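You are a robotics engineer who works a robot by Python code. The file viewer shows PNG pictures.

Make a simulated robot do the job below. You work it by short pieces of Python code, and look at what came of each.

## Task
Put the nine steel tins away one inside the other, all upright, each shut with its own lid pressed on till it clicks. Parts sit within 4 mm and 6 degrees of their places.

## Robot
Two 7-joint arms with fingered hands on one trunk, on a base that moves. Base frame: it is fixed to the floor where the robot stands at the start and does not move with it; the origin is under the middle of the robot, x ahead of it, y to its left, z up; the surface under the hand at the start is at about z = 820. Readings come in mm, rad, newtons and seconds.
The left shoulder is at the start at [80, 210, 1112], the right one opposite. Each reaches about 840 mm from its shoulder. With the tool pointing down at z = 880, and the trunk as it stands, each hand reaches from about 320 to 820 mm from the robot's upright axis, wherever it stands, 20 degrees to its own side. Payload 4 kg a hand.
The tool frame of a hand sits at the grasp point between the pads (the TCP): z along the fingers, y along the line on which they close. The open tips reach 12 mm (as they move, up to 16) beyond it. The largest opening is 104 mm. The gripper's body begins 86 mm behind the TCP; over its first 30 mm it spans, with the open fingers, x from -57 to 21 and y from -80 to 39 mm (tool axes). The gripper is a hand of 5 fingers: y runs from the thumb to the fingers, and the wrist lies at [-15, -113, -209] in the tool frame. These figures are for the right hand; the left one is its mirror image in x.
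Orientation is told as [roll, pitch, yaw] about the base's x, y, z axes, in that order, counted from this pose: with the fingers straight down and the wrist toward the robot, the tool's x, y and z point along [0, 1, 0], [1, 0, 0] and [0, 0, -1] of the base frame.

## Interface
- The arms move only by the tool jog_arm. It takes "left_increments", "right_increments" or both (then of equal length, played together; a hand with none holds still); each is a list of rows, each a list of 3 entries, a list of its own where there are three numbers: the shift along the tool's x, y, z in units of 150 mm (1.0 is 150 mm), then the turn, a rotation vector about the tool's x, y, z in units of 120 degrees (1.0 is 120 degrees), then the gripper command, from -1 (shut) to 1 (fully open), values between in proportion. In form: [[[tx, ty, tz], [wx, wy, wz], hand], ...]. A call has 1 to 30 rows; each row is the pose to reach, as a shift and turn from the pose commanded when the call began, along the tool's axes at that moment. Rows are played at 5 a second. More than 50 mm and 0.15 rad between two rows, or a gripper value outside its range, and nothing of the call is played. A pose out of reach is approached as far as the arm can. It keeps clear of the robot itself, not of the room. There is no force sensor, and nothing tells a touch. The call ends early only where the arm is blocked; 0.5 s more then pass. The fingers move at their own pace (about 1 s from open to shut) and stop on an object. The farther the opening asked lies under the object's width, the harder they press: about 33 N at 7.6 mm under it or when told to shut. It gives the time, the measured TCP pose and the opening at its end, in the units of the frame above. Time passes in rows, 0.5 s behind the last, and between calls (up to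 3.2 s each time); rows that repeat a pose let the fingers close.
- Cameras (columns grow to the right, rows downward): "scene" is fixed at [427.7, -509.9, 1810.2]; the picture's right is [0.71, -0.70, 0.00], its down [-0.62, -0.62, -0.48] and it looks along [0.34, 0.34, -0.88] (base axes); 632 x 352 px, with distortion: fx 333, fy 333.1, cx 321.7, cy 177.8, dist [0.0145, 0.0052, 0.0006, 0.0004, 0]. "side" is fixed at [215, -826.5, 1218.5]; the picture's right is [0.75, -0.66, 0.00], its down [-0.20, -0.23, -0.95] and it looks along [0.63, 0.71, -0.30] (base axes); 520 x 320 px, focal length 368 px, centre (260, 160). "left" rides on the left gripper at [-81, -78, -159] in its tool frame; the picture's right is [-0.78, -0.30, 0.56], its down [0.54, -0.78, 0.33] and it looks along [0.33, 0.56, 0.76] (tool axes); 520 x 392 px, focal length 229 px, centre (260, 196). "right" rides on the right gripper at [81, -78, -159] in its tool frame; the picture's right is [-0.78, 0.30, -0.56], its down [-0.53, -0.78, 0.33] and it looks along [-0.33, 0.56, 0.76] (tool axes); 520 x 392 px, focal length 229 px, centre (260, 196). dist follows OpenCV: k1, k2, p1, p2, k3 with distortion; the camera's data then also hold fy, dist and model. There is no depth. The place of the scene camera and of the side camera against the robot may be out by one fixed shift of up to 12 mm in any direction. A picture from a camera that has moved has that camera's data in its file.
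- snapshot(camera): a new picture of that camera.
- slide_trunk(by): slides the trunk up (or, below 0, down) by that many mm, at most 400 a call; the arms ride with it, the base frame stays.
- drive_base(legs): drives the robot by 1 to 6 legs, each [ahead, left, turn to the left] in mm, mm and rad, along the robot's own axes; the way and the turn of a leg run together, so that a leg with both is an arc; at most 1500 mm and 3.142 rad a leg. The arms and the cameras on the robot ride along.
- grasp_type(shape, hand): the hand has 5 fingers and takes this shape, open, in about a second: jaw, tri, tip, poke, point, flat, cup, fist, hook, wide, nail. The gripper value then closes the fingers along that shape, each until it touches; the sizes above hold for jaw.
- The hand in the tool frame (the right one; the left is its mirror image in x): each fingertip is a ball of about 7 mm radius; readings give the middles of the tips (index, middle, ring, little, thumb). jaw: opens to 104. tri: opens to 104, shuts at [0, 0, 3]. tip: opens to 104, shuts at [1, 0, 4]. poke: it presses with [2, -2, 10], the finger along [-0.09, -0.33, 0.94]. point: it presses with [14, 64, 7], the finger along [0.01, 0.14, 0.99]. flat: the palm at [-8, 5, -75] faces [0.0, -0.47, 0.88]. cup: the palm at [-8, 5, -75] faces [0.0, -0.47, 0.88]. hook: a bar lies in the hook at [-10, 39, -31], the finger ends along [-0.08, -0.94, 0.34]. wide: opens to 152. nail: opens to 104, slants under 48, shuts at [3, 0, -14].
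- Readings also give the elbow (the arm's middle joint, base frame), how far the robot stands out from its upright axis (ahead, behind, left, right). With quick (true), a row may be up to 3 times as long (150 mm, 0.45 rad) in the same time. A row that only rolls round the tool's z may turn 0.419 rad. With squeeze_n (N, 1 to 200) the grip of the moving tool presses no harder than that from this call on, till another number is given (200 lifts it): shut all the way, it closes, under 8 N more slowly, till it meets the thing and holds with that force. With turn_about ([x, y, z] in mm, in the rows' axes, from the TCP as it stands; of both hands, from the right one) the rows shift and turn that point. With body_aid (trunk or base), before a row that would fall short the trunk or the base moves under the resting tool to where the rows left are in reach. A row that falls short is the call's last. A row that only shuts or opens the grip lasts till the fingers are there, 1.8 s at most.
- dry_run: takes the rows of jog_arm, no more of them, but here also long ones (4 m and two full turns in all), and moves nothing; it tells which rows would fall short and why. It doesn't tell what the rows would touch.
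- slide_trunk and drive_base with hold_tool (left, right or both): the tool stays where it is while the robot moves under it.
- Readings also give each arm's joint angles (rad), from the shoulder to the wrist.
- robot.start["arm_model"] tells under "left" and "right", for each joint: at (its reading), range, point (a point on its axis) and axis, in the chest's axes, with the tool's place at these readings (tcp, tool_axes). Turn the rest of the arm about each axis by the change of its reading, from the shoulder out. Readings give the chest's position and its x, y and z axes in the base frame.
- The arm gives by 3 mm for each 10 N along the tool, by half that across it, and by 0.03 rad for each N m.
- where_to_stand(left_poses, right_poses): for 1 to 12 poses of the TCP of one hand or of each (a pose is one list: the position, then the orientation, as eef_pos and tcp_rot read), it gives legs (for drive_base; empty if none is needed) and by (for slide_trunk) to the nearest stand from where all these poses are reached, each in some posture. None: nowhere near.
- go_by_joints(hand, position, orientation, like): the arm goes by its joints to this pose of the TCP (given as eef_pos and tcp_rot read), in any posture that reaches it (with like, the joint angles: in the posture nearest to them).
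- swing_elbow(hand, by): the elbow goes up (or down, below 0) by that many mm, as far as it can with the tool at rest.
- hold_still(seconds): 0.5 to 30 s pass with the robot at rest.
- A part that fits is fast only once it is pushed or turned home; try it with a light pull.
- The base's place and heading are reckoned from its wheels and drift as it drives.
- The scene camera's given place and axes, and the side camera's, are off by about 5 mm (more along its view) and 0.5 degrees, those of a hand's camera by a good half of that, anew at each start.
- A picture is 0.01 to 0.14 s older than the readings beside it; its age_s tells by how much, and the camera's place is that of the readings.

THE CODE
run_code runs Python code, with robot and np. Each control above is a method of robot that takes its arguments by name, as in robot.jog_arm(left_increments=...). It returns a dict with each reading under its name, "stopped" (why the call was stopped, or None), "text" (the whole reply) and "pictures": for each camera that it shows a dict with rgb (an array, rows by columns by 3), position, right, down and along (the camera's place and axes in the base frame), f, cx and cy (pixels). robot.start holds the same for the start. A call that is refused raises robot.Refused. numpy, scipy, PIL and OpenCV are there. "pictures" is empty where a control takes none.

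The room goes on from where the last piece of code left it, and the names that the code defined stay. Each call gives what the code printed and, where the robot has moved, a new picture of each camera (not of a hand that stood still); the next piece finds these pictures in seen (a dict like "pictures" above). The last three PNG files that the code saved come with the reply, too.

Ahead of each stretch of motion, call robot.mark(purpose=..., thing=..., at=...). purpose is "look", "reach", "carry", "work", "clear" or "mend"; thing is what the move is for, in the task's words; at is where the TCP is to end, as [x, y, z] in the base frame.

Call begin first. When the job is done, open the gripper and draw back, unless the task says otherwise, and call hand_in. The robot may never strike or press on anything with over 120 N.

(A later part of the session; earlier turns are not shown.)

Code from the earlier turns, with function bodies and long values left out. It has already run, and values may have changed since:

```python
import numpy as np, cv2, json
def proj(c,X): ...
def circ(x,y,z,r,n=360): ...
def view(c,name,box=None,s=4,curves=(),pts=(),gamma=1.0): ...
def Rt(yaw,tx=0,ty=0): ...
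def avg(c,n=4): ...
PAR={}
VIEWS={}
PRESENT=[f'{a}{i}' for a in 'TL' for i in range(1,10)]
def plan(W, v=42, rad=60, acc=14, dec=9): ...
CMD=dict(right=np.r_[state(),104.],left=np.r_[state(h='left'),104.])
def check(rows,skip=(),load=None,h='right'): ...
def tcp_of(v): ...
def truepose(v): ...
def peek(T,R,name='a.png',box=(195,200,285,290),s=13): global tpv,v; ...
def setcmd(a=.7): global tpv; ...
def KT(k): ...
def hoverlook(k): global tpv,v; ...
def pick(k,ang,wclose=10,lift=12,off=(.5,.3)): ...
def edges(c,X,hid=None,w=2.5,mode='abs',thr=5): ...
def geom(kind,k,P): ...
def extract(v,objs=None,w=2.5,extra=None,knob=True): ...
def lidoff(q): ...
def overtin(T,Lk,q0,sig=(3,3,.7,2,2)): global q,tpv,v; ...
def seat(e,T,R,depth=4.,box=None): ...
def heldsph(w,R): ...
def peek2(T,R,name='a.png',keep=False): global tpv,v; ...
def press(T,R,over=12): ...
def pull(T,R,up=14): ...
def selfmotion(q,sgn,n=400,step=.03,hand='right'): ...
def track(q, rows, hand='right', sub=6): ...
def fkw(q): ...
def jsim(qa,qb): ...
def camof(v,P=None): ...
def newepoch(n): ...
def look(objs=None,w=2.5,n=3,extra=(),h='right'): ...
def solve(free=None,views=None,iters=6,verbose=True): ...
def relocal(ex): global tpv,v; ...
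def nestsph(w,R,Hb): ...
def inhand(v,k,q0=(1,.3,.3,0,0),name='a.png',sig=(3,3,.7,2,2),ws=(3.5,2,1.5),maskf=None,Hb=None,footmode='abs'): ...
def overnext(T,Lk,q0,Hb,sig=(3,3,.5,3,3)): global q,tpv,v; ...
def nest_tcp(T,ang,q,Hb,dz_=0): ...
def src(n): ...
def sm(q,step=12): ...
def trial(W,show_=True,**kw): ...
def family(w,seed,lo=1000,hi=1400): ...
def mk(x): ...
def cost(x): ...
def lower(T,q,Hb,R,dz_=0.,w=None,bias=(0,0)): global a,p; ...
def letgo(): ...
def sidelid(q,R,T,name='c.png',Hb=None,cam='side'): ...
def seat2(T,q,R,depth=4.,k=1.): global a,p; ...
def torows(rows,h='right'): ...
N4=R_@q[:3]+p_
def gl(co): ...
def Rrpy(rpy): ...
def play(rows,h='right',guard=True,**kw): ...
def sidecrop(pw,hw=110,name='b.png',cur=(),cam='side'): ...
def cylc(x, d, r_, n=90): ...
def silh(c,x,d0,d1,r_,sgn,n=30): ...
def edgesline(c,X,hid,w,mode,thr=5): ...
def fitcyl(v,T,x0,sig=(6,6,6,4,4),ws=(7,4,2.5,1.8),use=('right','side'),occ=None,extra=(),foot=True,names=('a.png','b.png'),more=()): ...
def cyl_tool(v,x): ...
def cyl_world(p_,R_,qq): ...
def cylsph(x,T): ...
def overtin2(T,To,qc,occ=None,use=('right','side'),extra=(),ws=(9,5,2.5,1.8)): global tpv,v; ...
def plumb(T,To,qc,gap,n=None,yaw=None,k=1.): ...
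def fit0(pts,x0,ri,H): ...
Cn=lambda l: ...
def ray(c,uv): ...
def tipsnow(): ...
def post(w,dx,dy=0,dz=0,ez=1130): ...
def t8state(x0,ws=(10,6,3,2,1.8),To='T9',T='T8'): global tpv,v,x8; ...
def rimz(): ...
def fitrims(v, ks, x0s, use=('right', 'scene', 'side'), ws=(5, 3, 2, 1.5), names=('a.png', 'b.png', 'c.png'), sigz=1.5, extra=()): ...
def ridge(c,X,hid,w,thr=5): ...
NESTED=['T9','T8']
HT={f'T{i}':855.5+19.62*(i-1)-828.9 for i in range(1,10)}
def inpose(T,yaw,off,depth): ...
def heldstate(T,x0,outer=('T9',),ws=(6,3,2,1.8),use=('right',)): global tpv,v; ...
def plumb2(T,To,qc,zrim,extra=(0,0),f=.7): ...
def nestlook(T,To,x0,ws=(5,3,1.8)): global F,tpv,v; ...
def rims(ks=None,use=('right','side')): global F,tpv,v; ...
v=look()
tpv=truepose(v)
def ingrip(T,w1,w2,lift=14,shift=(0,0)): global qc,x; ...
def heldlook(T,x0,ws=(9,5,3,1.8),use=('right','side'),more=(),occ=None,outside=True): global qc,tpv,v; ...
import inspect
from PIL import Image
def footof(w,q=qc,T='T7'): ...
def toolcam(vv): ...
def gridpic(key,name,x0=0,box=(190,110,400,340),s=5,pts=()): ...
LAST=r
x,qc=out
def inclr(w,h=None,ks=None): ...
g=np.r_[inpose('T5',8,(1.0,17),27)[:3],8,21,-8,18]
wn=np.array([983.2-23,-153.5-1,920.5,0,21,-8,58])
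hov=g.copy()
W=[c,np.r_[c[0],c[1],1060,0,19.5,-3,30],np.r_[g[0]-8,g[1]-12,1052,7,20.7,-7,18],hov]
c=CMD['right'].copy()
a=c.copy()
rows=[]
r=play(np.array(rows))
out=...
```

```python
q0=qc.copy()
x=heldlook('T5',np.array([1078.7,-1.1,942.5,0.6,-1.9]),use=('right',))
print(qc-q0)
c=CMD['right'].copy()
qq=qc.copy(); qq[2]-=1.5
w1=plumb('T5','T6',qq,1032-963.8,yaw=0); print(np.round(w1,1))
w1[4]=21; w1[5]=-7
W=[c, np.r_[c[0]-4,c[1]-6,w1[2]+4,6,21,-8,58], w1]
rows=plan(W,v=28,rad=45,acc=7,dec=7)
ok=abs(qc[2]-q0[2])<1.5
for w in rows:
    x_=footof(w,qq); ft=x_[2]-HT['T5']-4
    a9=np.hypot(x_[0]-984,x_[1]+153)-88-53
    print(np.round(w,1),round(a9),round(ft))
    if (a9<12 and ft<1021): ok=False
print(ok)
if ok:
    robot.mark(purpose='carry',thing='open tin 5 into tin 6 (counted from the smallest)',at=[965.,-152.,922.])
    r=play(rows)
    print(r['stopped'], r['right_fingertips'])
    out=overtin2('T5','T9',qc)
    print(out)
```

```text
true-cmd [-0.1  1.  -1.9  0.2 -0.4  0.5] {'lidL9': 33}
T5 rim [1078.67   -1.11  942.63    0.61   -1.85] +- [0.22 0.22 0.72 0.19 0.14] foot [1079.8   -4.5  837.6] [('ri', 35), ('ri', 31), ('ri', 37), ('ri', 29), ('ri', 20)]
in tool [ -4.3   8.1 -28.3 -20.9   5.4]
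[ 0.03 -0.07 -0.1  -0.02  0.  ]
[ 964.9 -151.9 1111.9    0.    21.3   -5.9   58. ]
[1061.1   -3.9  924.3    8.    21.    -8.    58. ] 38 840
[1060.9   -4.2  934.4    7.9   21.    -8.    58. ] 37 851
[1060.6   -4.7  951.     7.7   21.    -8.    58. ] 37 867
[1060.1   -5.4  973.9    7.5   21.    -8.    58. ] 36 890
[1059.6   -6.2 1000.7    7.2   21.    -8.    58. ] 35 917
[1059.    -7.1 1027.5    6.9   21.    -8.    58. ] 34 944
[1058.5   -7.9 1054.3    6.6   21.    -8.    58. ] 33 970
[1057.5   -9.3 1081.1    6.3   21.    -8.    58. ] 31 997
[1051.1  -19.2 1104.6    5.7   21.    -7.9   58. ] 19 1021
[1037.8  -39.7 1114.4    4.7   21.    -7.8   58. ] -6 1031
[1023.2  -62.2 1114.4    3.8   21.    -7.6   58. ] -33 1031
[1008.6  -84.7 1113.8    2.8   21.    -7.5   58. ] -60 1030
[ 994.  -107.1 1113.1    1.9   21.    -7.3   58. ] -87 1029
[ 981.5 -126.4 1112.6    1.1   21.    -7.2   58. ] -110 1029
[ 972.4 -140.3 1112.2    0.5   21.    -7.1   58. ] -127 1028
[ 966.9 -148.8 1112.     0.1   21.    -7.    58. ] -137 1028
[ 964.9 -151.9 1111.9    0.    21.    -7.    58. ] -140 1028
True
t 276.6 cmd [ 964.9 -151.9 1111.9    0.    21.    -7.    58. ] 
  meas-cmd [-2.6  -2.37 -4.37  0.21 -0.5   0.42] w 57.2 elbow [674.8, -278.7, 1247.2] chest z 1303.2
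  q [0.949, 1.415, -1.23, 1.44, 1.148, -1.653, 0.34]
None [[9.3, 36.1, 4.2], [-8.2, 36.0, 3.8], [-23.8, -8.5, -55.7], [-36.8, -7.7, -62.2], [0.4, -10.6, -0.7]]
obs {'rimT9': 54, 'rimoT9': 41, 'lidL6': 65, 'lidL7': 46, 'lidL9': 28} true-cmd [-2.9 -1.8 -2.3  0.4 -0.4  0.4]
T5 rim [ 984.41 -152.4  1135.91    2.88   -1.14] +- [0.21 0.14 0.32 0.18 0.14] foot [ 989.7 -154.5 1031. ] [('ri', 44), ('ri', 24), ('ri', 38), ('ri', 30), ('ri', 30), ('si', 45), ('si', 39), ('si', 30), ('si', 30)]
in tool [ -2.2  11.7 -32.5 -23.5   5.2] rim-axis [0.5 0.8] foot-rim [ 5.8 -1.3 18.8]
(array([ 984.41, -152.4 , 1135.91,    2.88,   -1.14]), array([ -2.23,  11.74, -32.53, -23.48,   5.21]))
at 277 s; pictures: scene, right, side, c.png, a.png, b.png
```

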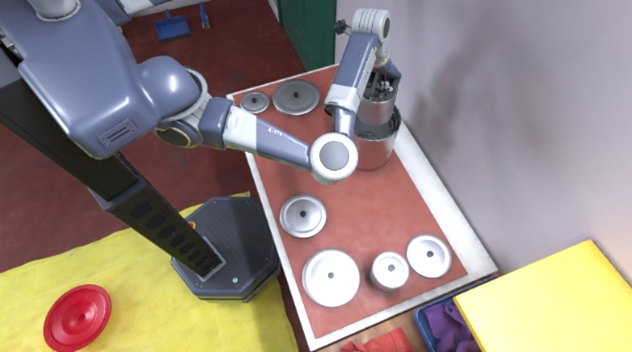

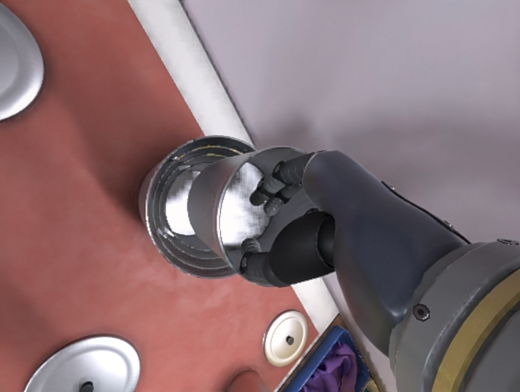

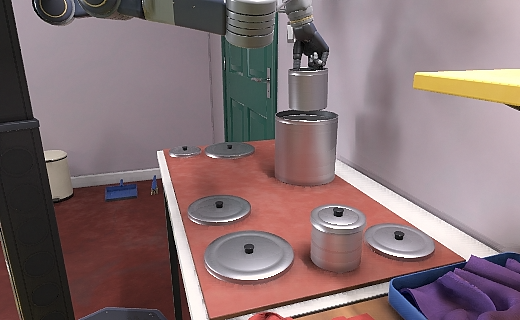

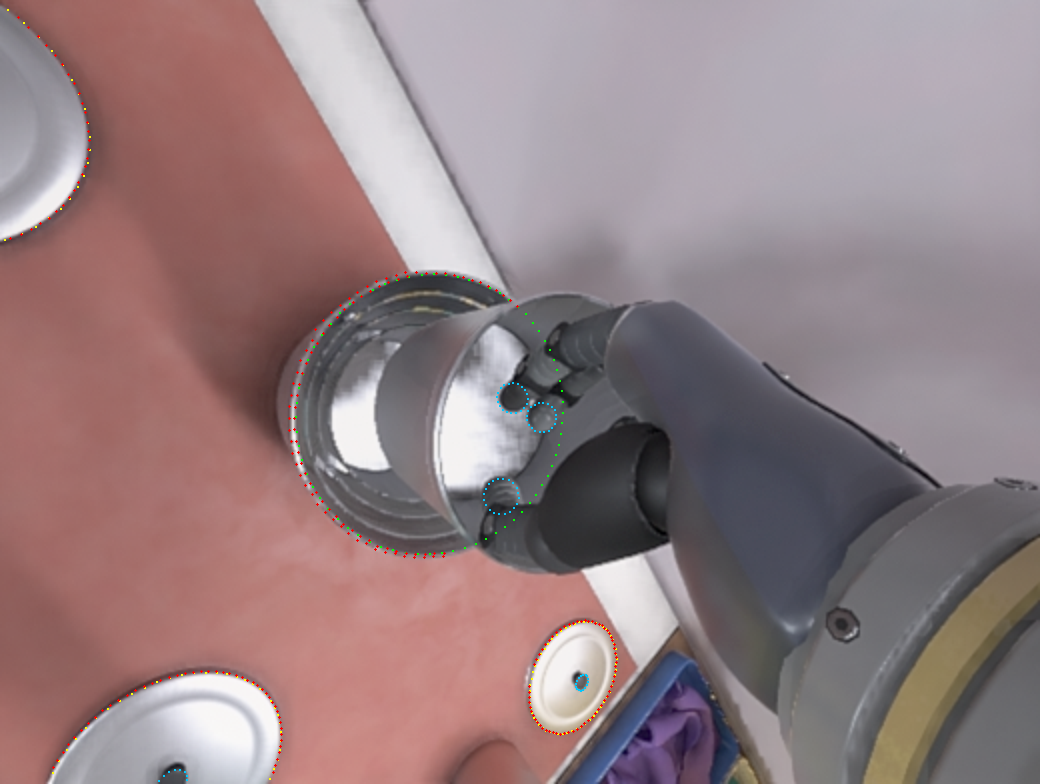

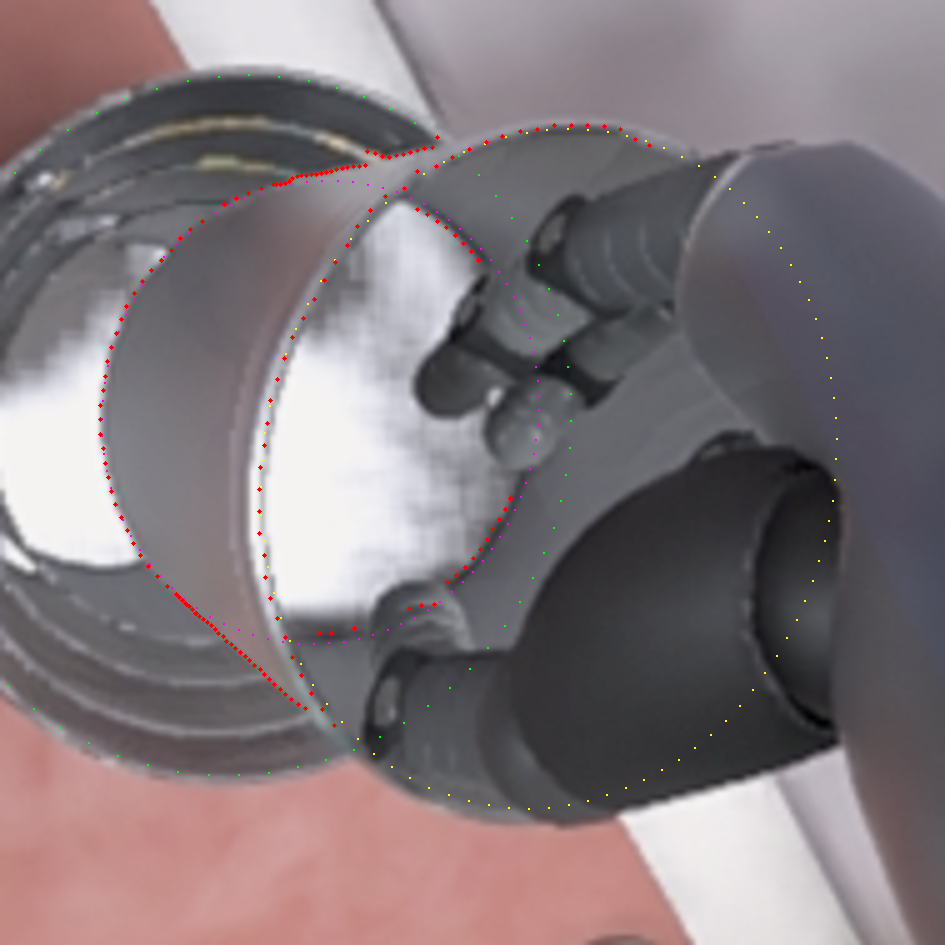

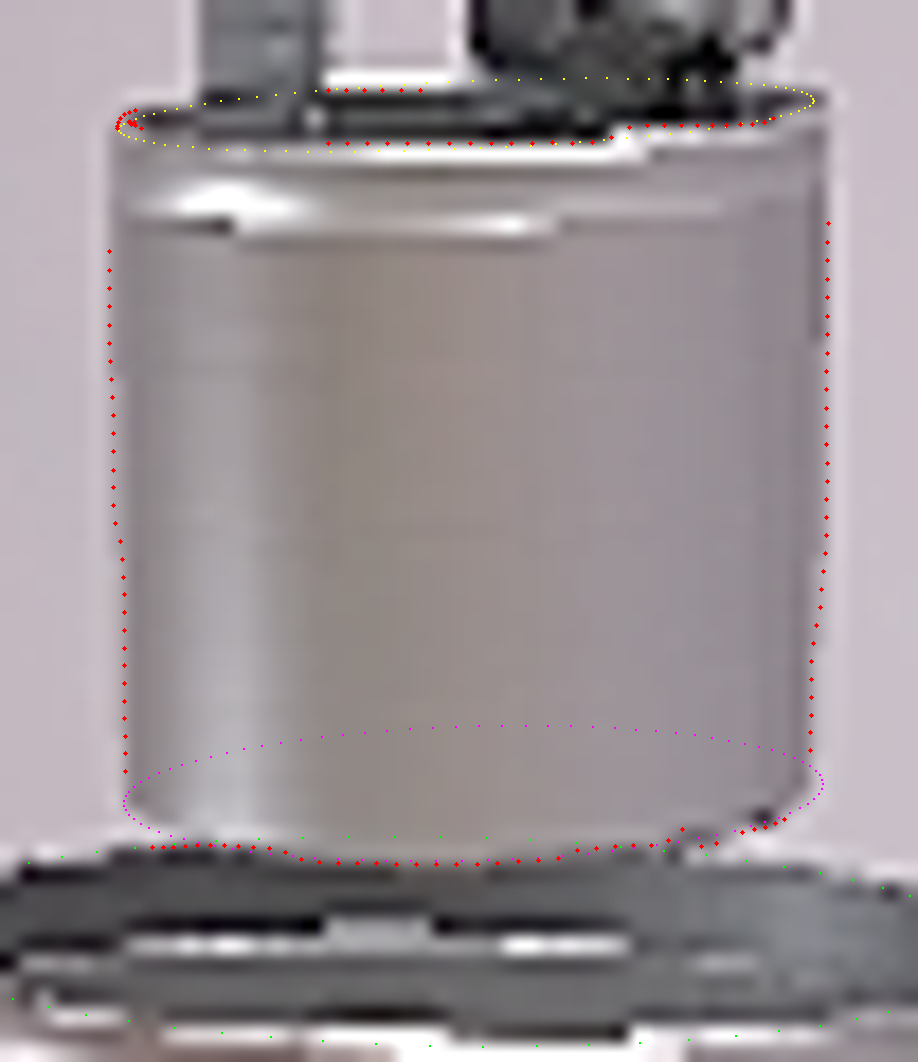

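```python
x,qc=out
c=CMD['right'].copy()
def cmd_for(qc,rim,ang,err):
    x0=cyl_world(np.zeros(3),Rt(*(np.array(ang)+tpv[3:6]-CMD['right'][3:6])),qc)
    return np.r_[np.array(rim)-x0[:3]-np.array(err),ang,CMD['right'][6]], x0[3:]
ang=(0,23.3,-6.3)
Wa,l=cmd_for(qc,(982.8,-153.3,1090),ang,(-1.5,-1,-2.6)); print(np.round(Wa,1),l)
w2,l=cmd_for(qc,(983.15,-153.5,958.5),ang,(1.0,0.8,-4.0)); print(np.round(w2,1),l)
wf=w2.copy(); wf[:3]+=(1,0.8,-4-11); print(inclr(wf,h=17))
rows=plan([c,Wa,w2],v=24,rad=20,acc=6,dec=5)
print(np.round(rows,1))
r=play(rows)
print(r['stopped'], r['right_fingertips'])
out=nestlook('T5','T6',np.array([983.2,-153.5,958.5,0,0]))
print(out)
```

```text
[ 960.8 -153.2 1067.1    0.    23.3   -6.3   58. ] [ 0.55 -0.64]
[ 958.6 -155.2  937.     0.    23.3   -6.3   58. ] [ 0.55 -0.64]
{'T9': (27.7, [-45, 18, -80, 12]), 'T8': (18.8, [-45, 18, -80, 12]), 'T7': (12.6, [-44, 23, -64, 10]), 'T6': (5.8, [-43, 28, -48, 9])}
[[ 964.6 -152.  1108.6    0.    21.2   -6.9   58. ]
 [ 963.8 -152.3 1099.9    0.    21.6   -6.8   58. ]
 [ 962.5 -152.7 1085.7    0.    22.3   -6.6   58. ]
 [ 961.1 -153.2 1065.9    0.    23.1   -6.4   58. ]
 [ 960.4 -153.6 1042.9    0.    23.3   -6.3   58. ]
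 [ 960.  -154.  1019.8    0.    23.3   -6.3   58. ]
 [ 959.6 -154.3  996.8    0.    23.3   -6.3   58. ]
 [ 959.3 -154.7  975.6    0.    23.3   -6.3   58. ]
 [ 959.  -154.9  959.1    0.    23.3   -6.3   58. ]
 [ 958.8 -155.1  947.1    0.    23.3   -6.3   58. ]
 [ 958.7 -155.2  939.8    0.    23.3   -6.3   58. ]
 [ 958.6 -155.2  937.     0.    23.3   -6.3   58. ]]
t 279.7 cmd [ 958.6 -155.2  937.     0.    23.3   -6.3   58. ] 
  meas-cmd [ 0.65 -1.26 -3.35 -0.07 -0.34  0.5 ] w 56.7 elbow [653.0, -254.1, 1166.1] chest z 1307.8
  q [0.967, 1.093, -1.45, 1.309, 0.909, -1.349, 0.297]
None [[9.3, 36.1, 4.2], [-8.8, 35.5, 4.0], [-23.8, -8.5, -55.7], [-36.8, -7.7, -62.2], [0.4, -10.6, -0.7]]
true-cmd [-0.2 -0.2 -2.6  0.1 -0.3  0.3]
T9 [ 984.24 -152.98 1012.21] +- [0.12 0.13 0.12] [('right', 79), ('side', 67)]
T8 [ 982.14 -153.24  996.62] +- [0.1  0.13 0.15] [('right', 89), ('side', 9)]
T7 [ 982.36 -153.33  980.65] +- [0.12 0.16 0.21] [('right', 75)]
T6 [ 981.01 -153.42  965.99] +- [0.17 0.24 0.55] [('right', 31)]
T5 rim [ 982.08 -152.43  954.02    2.08   -2.28] +- [0.38 0.35 1.22 0.42 0.43] foot [ 985.9 -156.6  849.1] [('ri', 36), ('ri', 31)]
in tool [  0.5  14.1 -27.5 -25.1   3.5] rim [  1.1   1.  -12. ] foot [   4.9   -3.2 -116.9]
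(array([ 982.08, -152.43,  954.02,    2.08,   -2.28]), array([  0.46,  14.07, -27.47, -25.08,   3.5 ]))
at 280 s; pictures: scene, right, side, b.png, a.png
```

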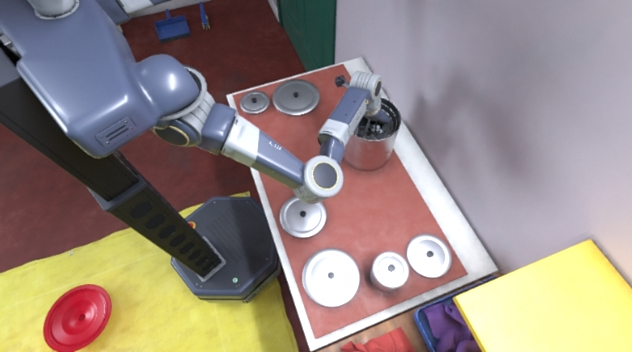

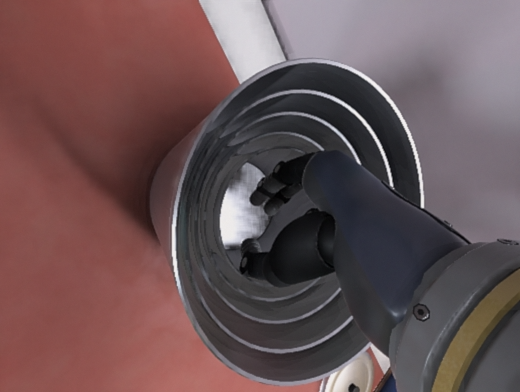

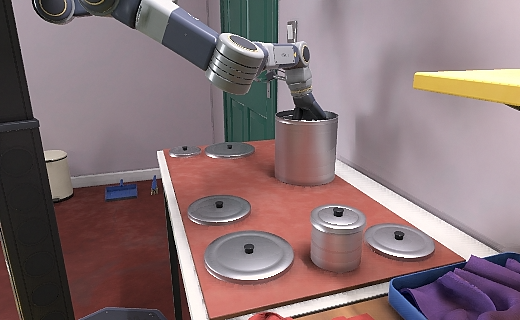

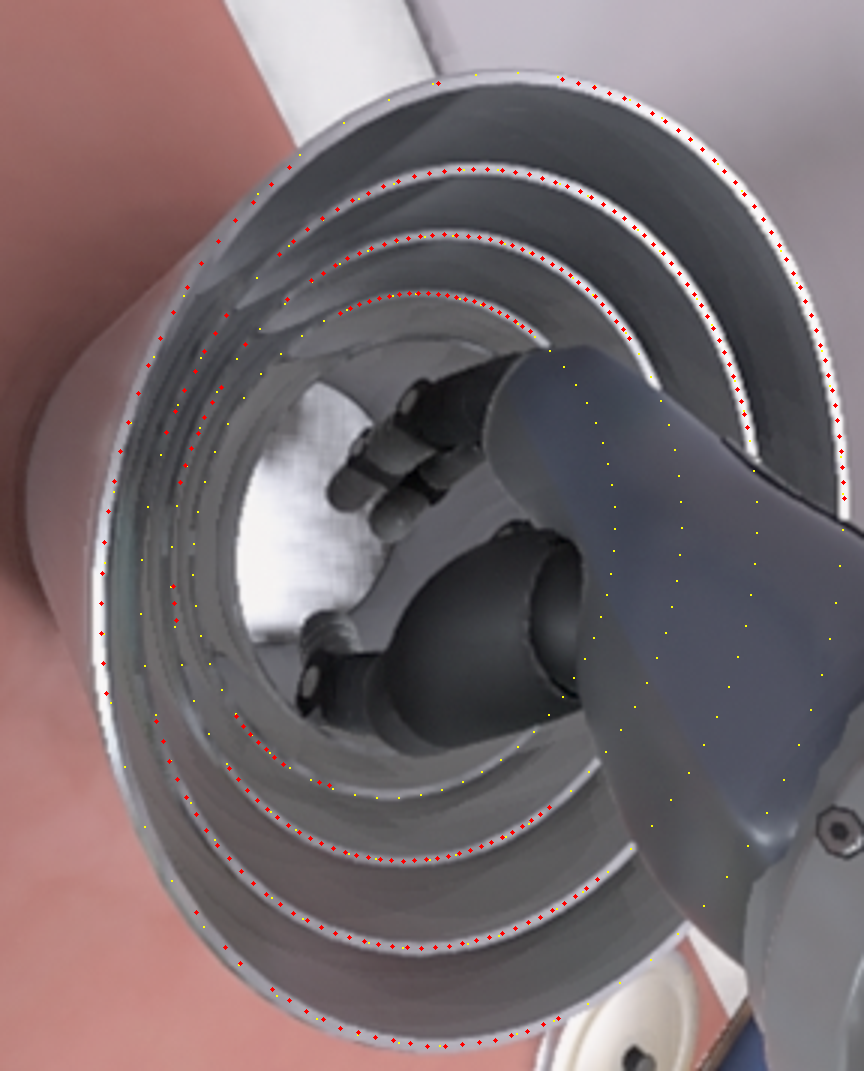

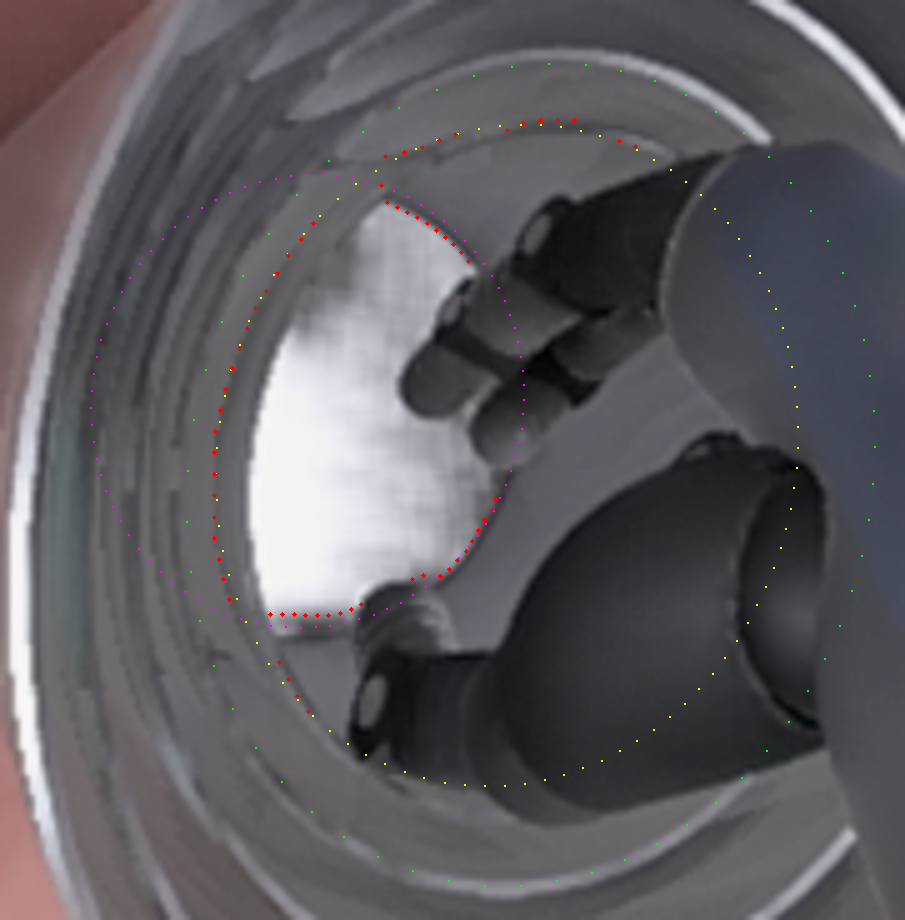

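```python
qc=np.array([-2.23,11.74,-32.53,-23.48,5.21])
x5=cyl_world(*tcp_of(v),qc); print(np.round(x5,2))
c_=camof(v)
cur=[circ(982.14,-153.24,996.6,76.6+.6),circ(981.8,-153.75,964.4,59.8+.6),cylc(x5,0,51.5),cylc(x5,HT['T5']-3.2,51.5)]
view(c_,'a.png',box=(195,110,345,300),s=6,curves=cur,gamma=0.7)
```

```text
[ 981.97 -154.54  959.83    0.46   -0.76]
at 280 s; pictures: a.png
```

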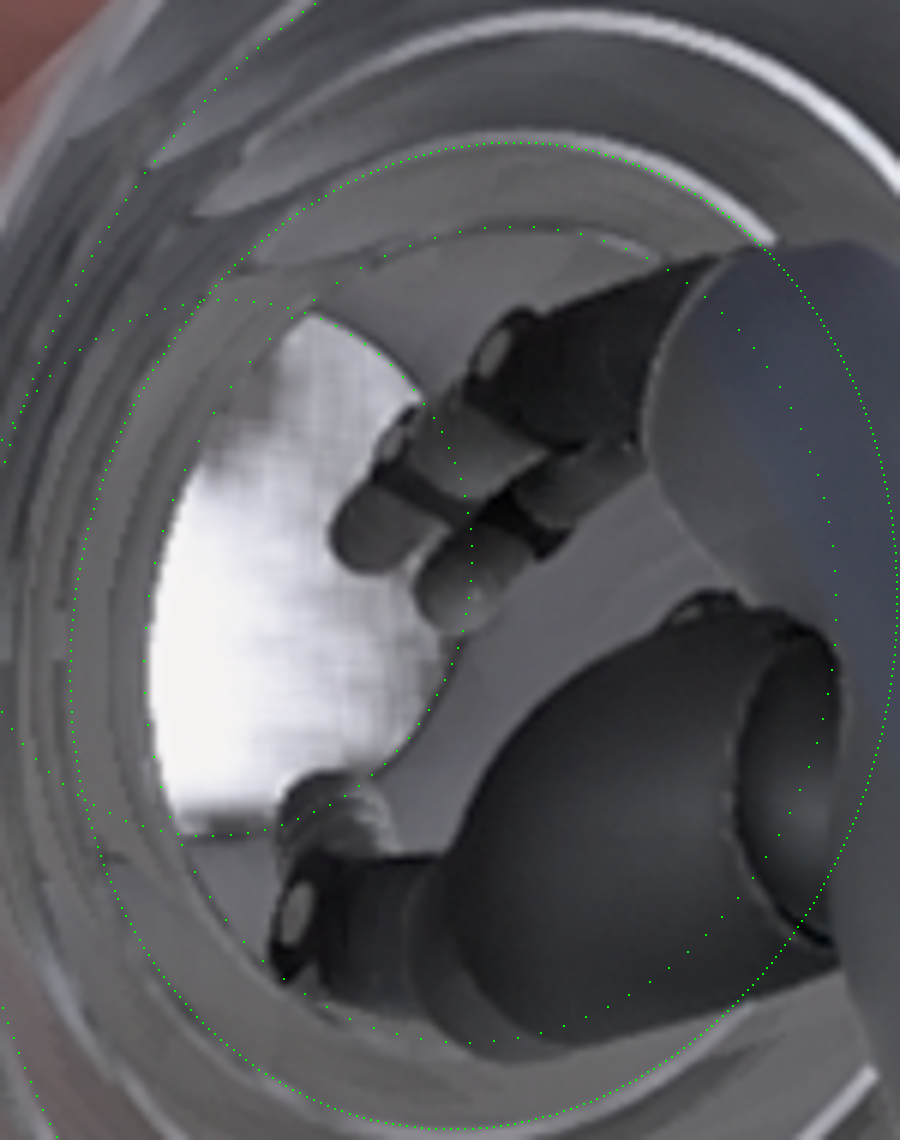

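```python
c=CMD['right'].copy()
a=c.copy(); a[0]+=-0.2; a[1]+=1.1; a[2]-=13.0
rows=[c+(a-c)*s for s in (0.3,0.7,0.92,1.0)]
for s,w in ((0.3,53),(0.6,48),(0.9,43),(1,38),(1,32),(1,25),(1,18)):
    b=a.copy(); b[0]+=4.8*s; b[6]=w; b[2]+= 0.01*(58-w)
    rows.append(b)
r=play(np.array(rows))
print(r['stopped'], r['right_fingertips'])
PAR['T5'][:3]=(983.2,-153.5,947.6); NESTED.append('T5')
F=rims()
```

```text
t 283.5 cmd [ 963.2 -154.1  924.4    0.    23.3   -6.3   18. ] 
  meas-cmd [-0.05 -1.56 -3.05 -0.05 -0.34  0.39] w 16.0 elbow [655.9, -252.0, 1164.7] chest z 1308.0
  q [0.951, 1.091, -1.473, 1.276, 0.915, -1.311, 0.298]
None [[8.1, 15.9, 2.9], [-9.1, 15.2, 4.7], [-25.2, -7.1, -54.2], [-36.7, -7.1, -62.1], [0.2, -14.4, 3.1]]
true-cmd [-0.3 -1.  -2.5  0.2 -0.4  0.3] {}
T9 [ 983.15 -153.92 1013.11] +- [0.18 0.09 0.17] [('right', 65), ('side', 77)]
T8 [ 982.72 -153.86  996.5 ] +- [0.09 0.12 0.12] [('right', 89), ('side', 12)]
T7 [ 982.71 -153.64  980.55] +- [0.11 0.17 0.16] [('right', 71)]
T6 [ 982.28 -154.8   964.9 ] +- [0.13 0.21 0.25] [('right', 54)]
T5 [ 981.79 -152.51  948.89] +- [0.2  0.32 1.46] [('right', 16)]
T8 - T9 [ -0.43   0.07 -16.61]
T7 - T8 [ -0.01   0.21 -15.95]
T6 - T7 [ -0.43  -1.15 -15.65]
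T5 - T6 [ -0.5    2.29 -16.01]
at 283 s; pictures: scene, right, side, a.png
```

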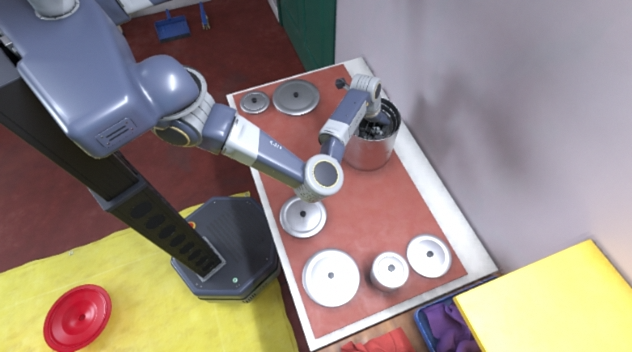

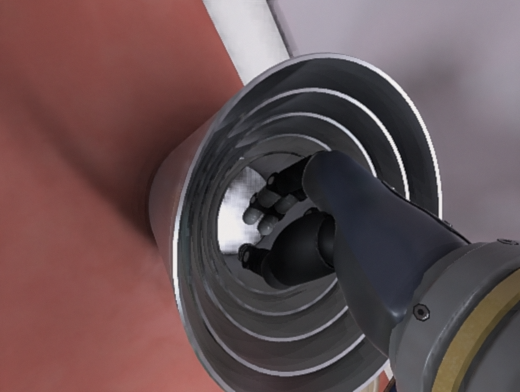

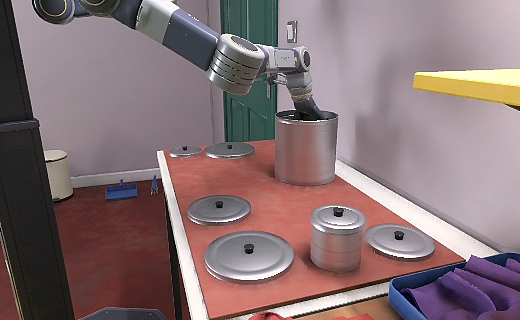

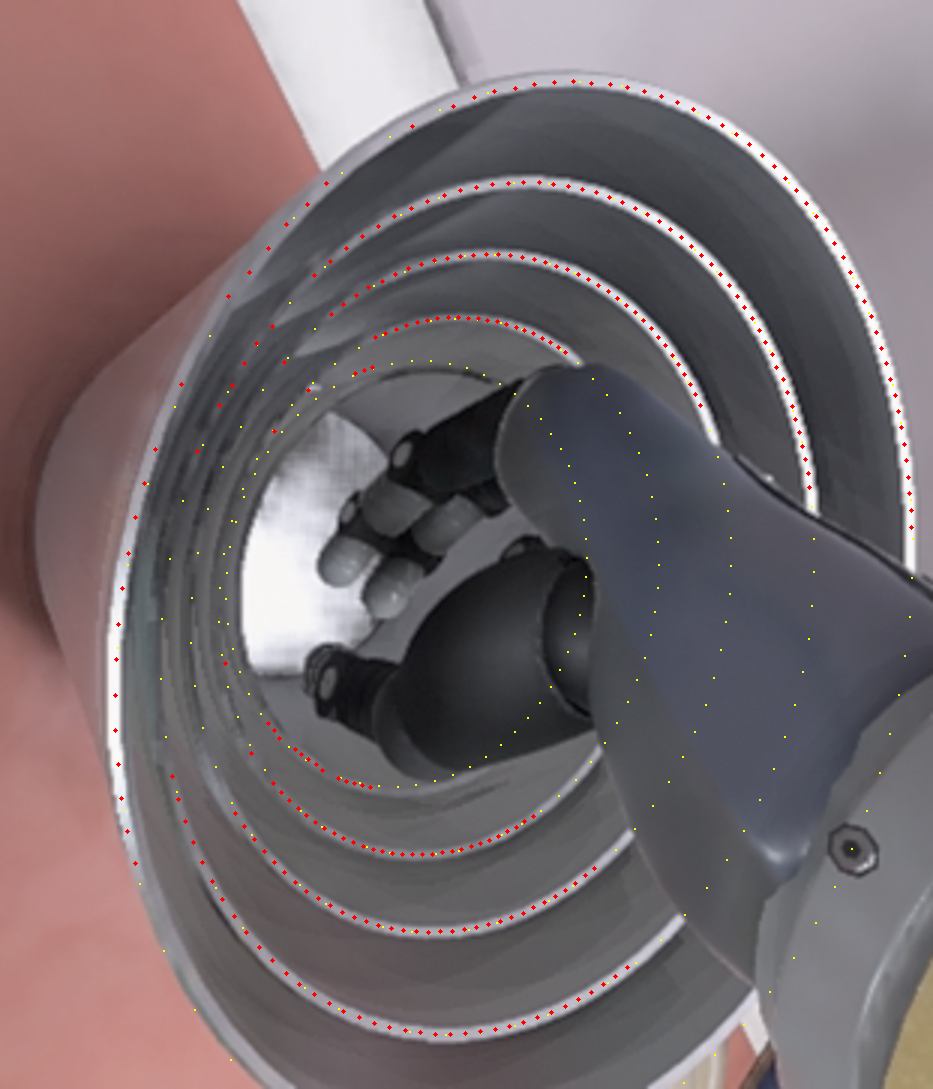

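```python
print(F)
for x0 in ([982.3,-154.5,948.5,0,0],[981,-153,948.5,0,0]):
    x=fitcyl(v,'T5',np.array(x0),sig=(4,4,0.3,0.05,0.05),ws=(4,2.5,1.8),use=('right',),outside=False,names=('b.png',))
c_=camof(v)
cur=[circ(982.28,-154.8,964.9,59.8+.6),cylc(x,0,51.5),cylc(x,HT['T5']-3.2,51.5)]
view(c_,'a.png',box=(195,115,345,305),s=6,curves=cur,gamma=0.7)
view(c_,'c.png',box=(195,115,345,305),s=6,gamma=0.7)
```

```text
None
T5 rim [ 982.3 -154.5  948.5    0.     0. ] +- [4.   4.   0.3  0.05 0.05] foot [ 982.3 -154.5  843.4] []
T5 rim [ 981.  -153.   948.5    0.     0. ] +- [4.   4.   0.3  0.05 0.05] foot [ 981.  -153.   843.4] []
at 283 s; pictures: b.png, a.png, c.png
```

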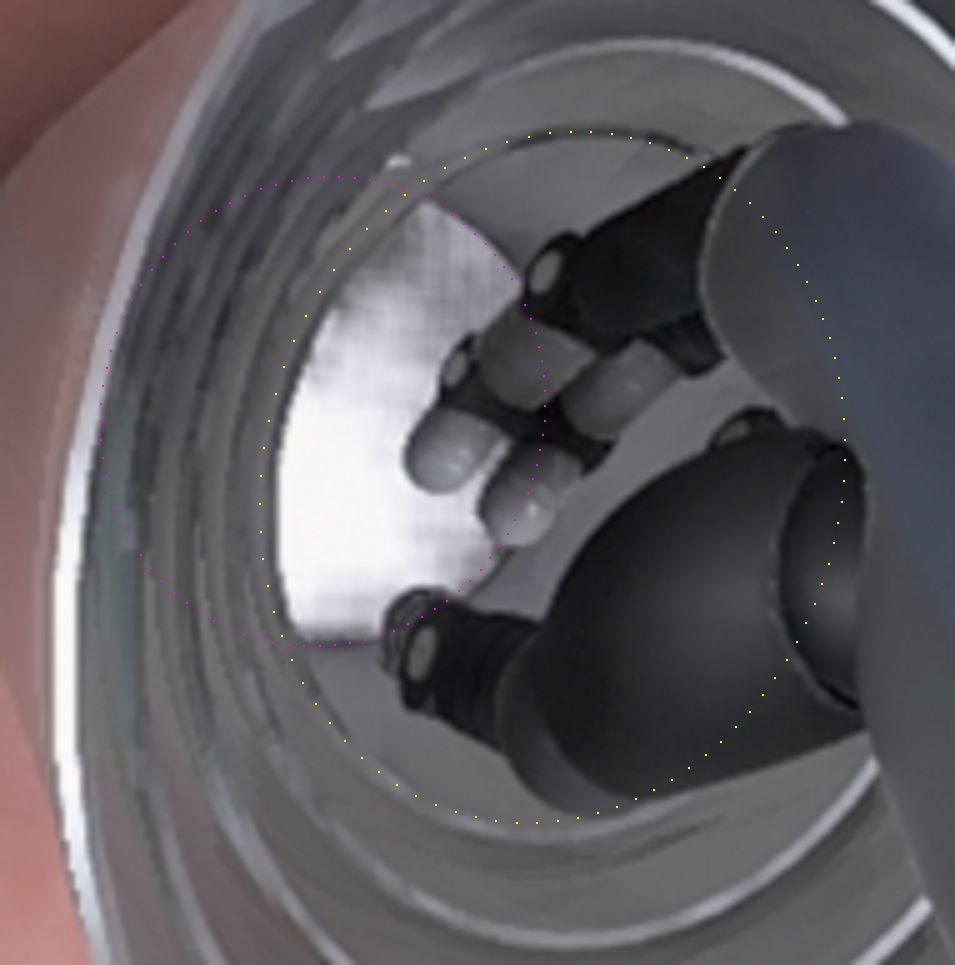

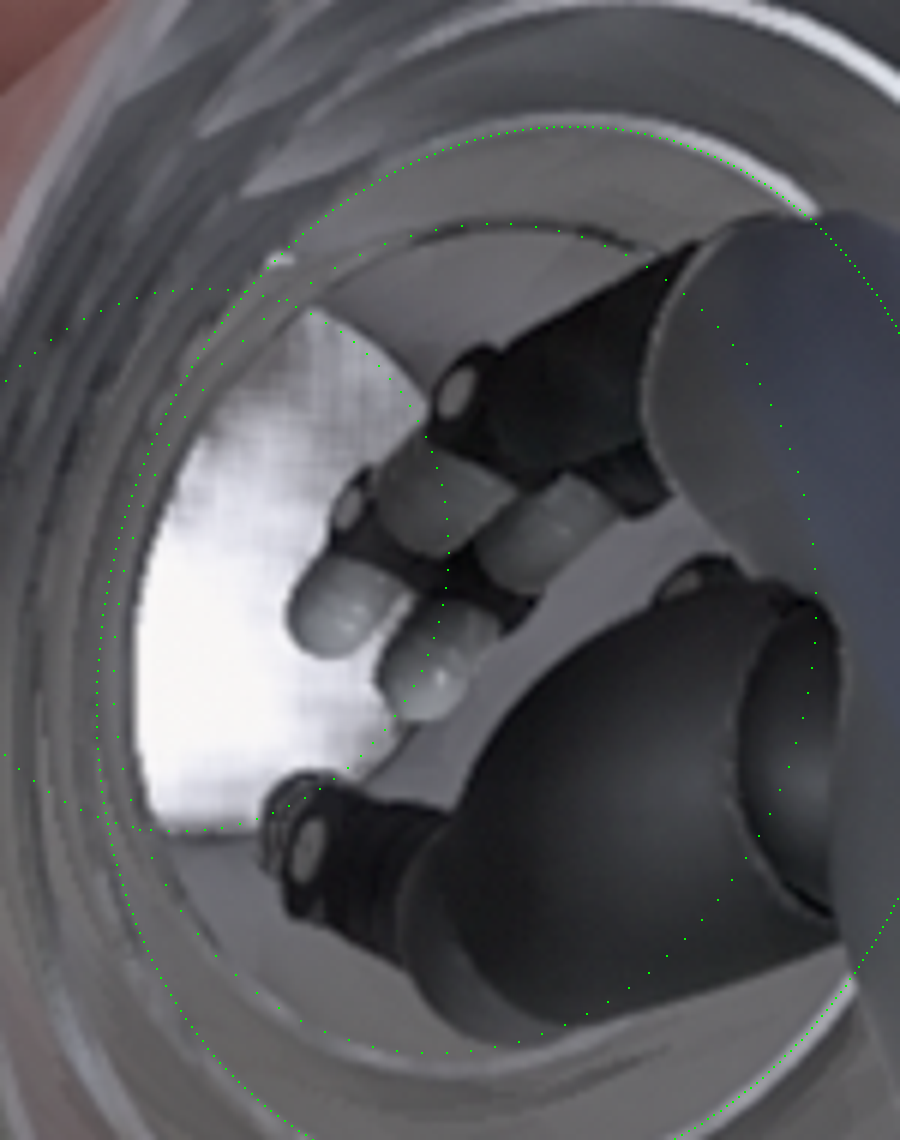

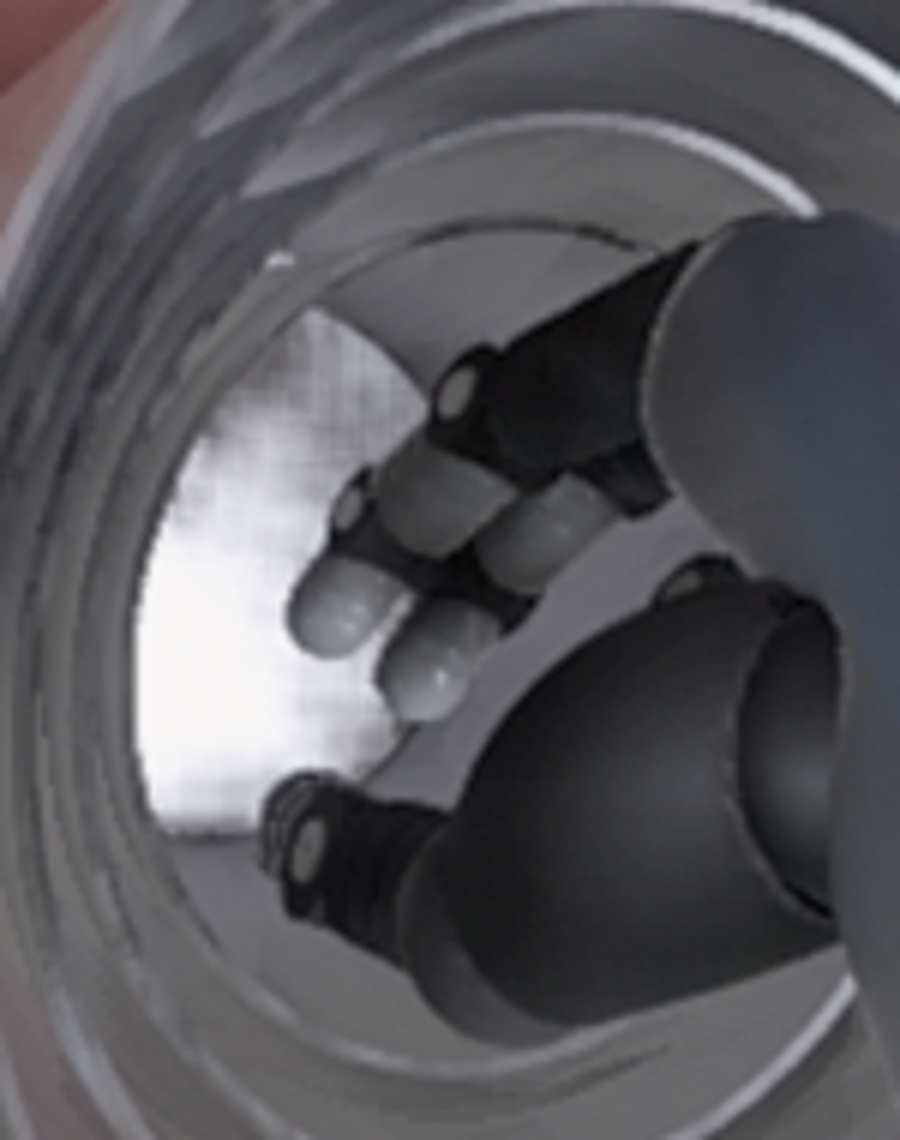

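```python
from scipy.optimize import least_squares
from scipy.ndimage import map_coordinates, gaussian_filter
c_=camof(v)
G=np.asarray(v['c']['rgb']).astype(float).mean(2)
def bp(c,uv,z):
    out=[]
    for u in uv:
        f=lambda p:(np.array(proj(c,np.array([[p[0],p[1],z]])))[0,:2]-u)
        out.append(least_squares(f,[983,-153]).x)
    return np.array(out)
def zz(p): return (np.array(p,float))/6+np.array([195,115])-0.5
# left edge by threshold
left=[]
for yy in range(205,250,3):
    row=G[yy,210:230]; i=np.argmax(np.diff(row)); g=np.diff(row)[max(i-1,0):i+2]
    xs=np.arange(max(i-1,0),i+2)+0.5; left.append((210+(g*xs).sum()/g.sum(),yy))
top=zz([(400,246),(450,235),(500,230),(550,232),(600,241),(640,252),(350,275)])
bot=zz([(200,925),(240,975),(300,1020),(360,1046),(430,1060),(500,1057)])
for nm,P_ in (('left',np.array(left)),('top',top),('bot',bot)):
    q=bp(c_,P_,948.7); print(nm,np.round(np.hypot(q[:,0]-982.3,q[:,1]+154.8),1), np.round(np.degrees(np.arctan2(q[:,1]+154.8,q[:,0]-982.3))))
Q=np.vstack([bp(c_,P_,948.7) for P_ in (np.array(left)[::2],top,bot)])
s=least_squares(lambda p:np.hypot(Q[:,0]-p[0],Q[:,1]-p[1])-51.5,[982,-154]); print(s.x, np.std(s.fun))
s=least_squares(lambda p:np.hypot(Q[:,0]-p[0],Q[:,1]-p[1])-p[2],[982,-154,51.5]); print(s.x, np.std(s.fun))
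```

```text
left [51.5 51.6 51.7 51.6 51.8 51.8 51.6 51.5 51.5 51.6 51.8 52.  51.7 51.9 52. ] [108. 111. 113. 115. 117. 119. 122. 124. 126. 128. 130. 132. 135. 137. 139.]
top [51.9 51.4 51.2 51.2 51.4 52.1 51.4] [57. 49. 41. 33. 24. 17. 65.]
bot [52.7 52.9 52.7 52.5 52.5 52.6] [ 157.  166.  177. -173. -161. -150.]
[ 981.68 -154.7 ] 0.4046732056820191
[ 981.94 -155.49   52.18] 0.25373524130504227
at 283 s; pictures: none, as the robot has not moved
```

```python
PAR['T8'][:3]=(983.45,-152.95,996.1); PAR['T7'][:3]=(983.6,-153.05,979.9); PAR['T6'][:3]=(983.1,-153.9,963.8); PAR['T5'][:3]=(982.6,-154.1,947.6)
print(PRESENT,NESTED,N4)
cs=avg('side',6) if 'n' in inspect.signature(avg).parameters else None
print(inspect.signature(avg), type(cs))
im=np.asarray(cs['rgb'] if isinstance(cs,dict) else cs).astype(float)
a_=Image.fromarray((255*(im/255)**0.7).astype(np.uint8))
p1=a_.crop((322,198,354,226)).resize((640,560),Image.LANCZOS); p2=a_.crop((233,234,265,262)).resize((640,560),Image.LANCZOS)
o=Image.new('RGB',(1280,560)); o.paste(p1,(0,0)); o.paste(p2,(640,0)); o.save('a.png')
for key,nm in (('right47','b.png'),('right46','c.png')):
    im=np.asarray(VIEWS[key]['c']['rgb']).astype(float)
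    Image.fromarray((255*(im/255)**0.6).astype(np.uint8)).crop((190,170,310,300)).resize((960,1040),Image.BICUBIC).save(nm)
```

```text
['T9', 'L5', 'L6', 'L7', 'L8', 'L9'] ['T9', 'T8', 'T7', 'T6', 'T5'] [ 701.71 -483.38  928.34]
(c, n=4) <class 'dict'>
at 283 s; pictures: a.png, b.png, c.png
```

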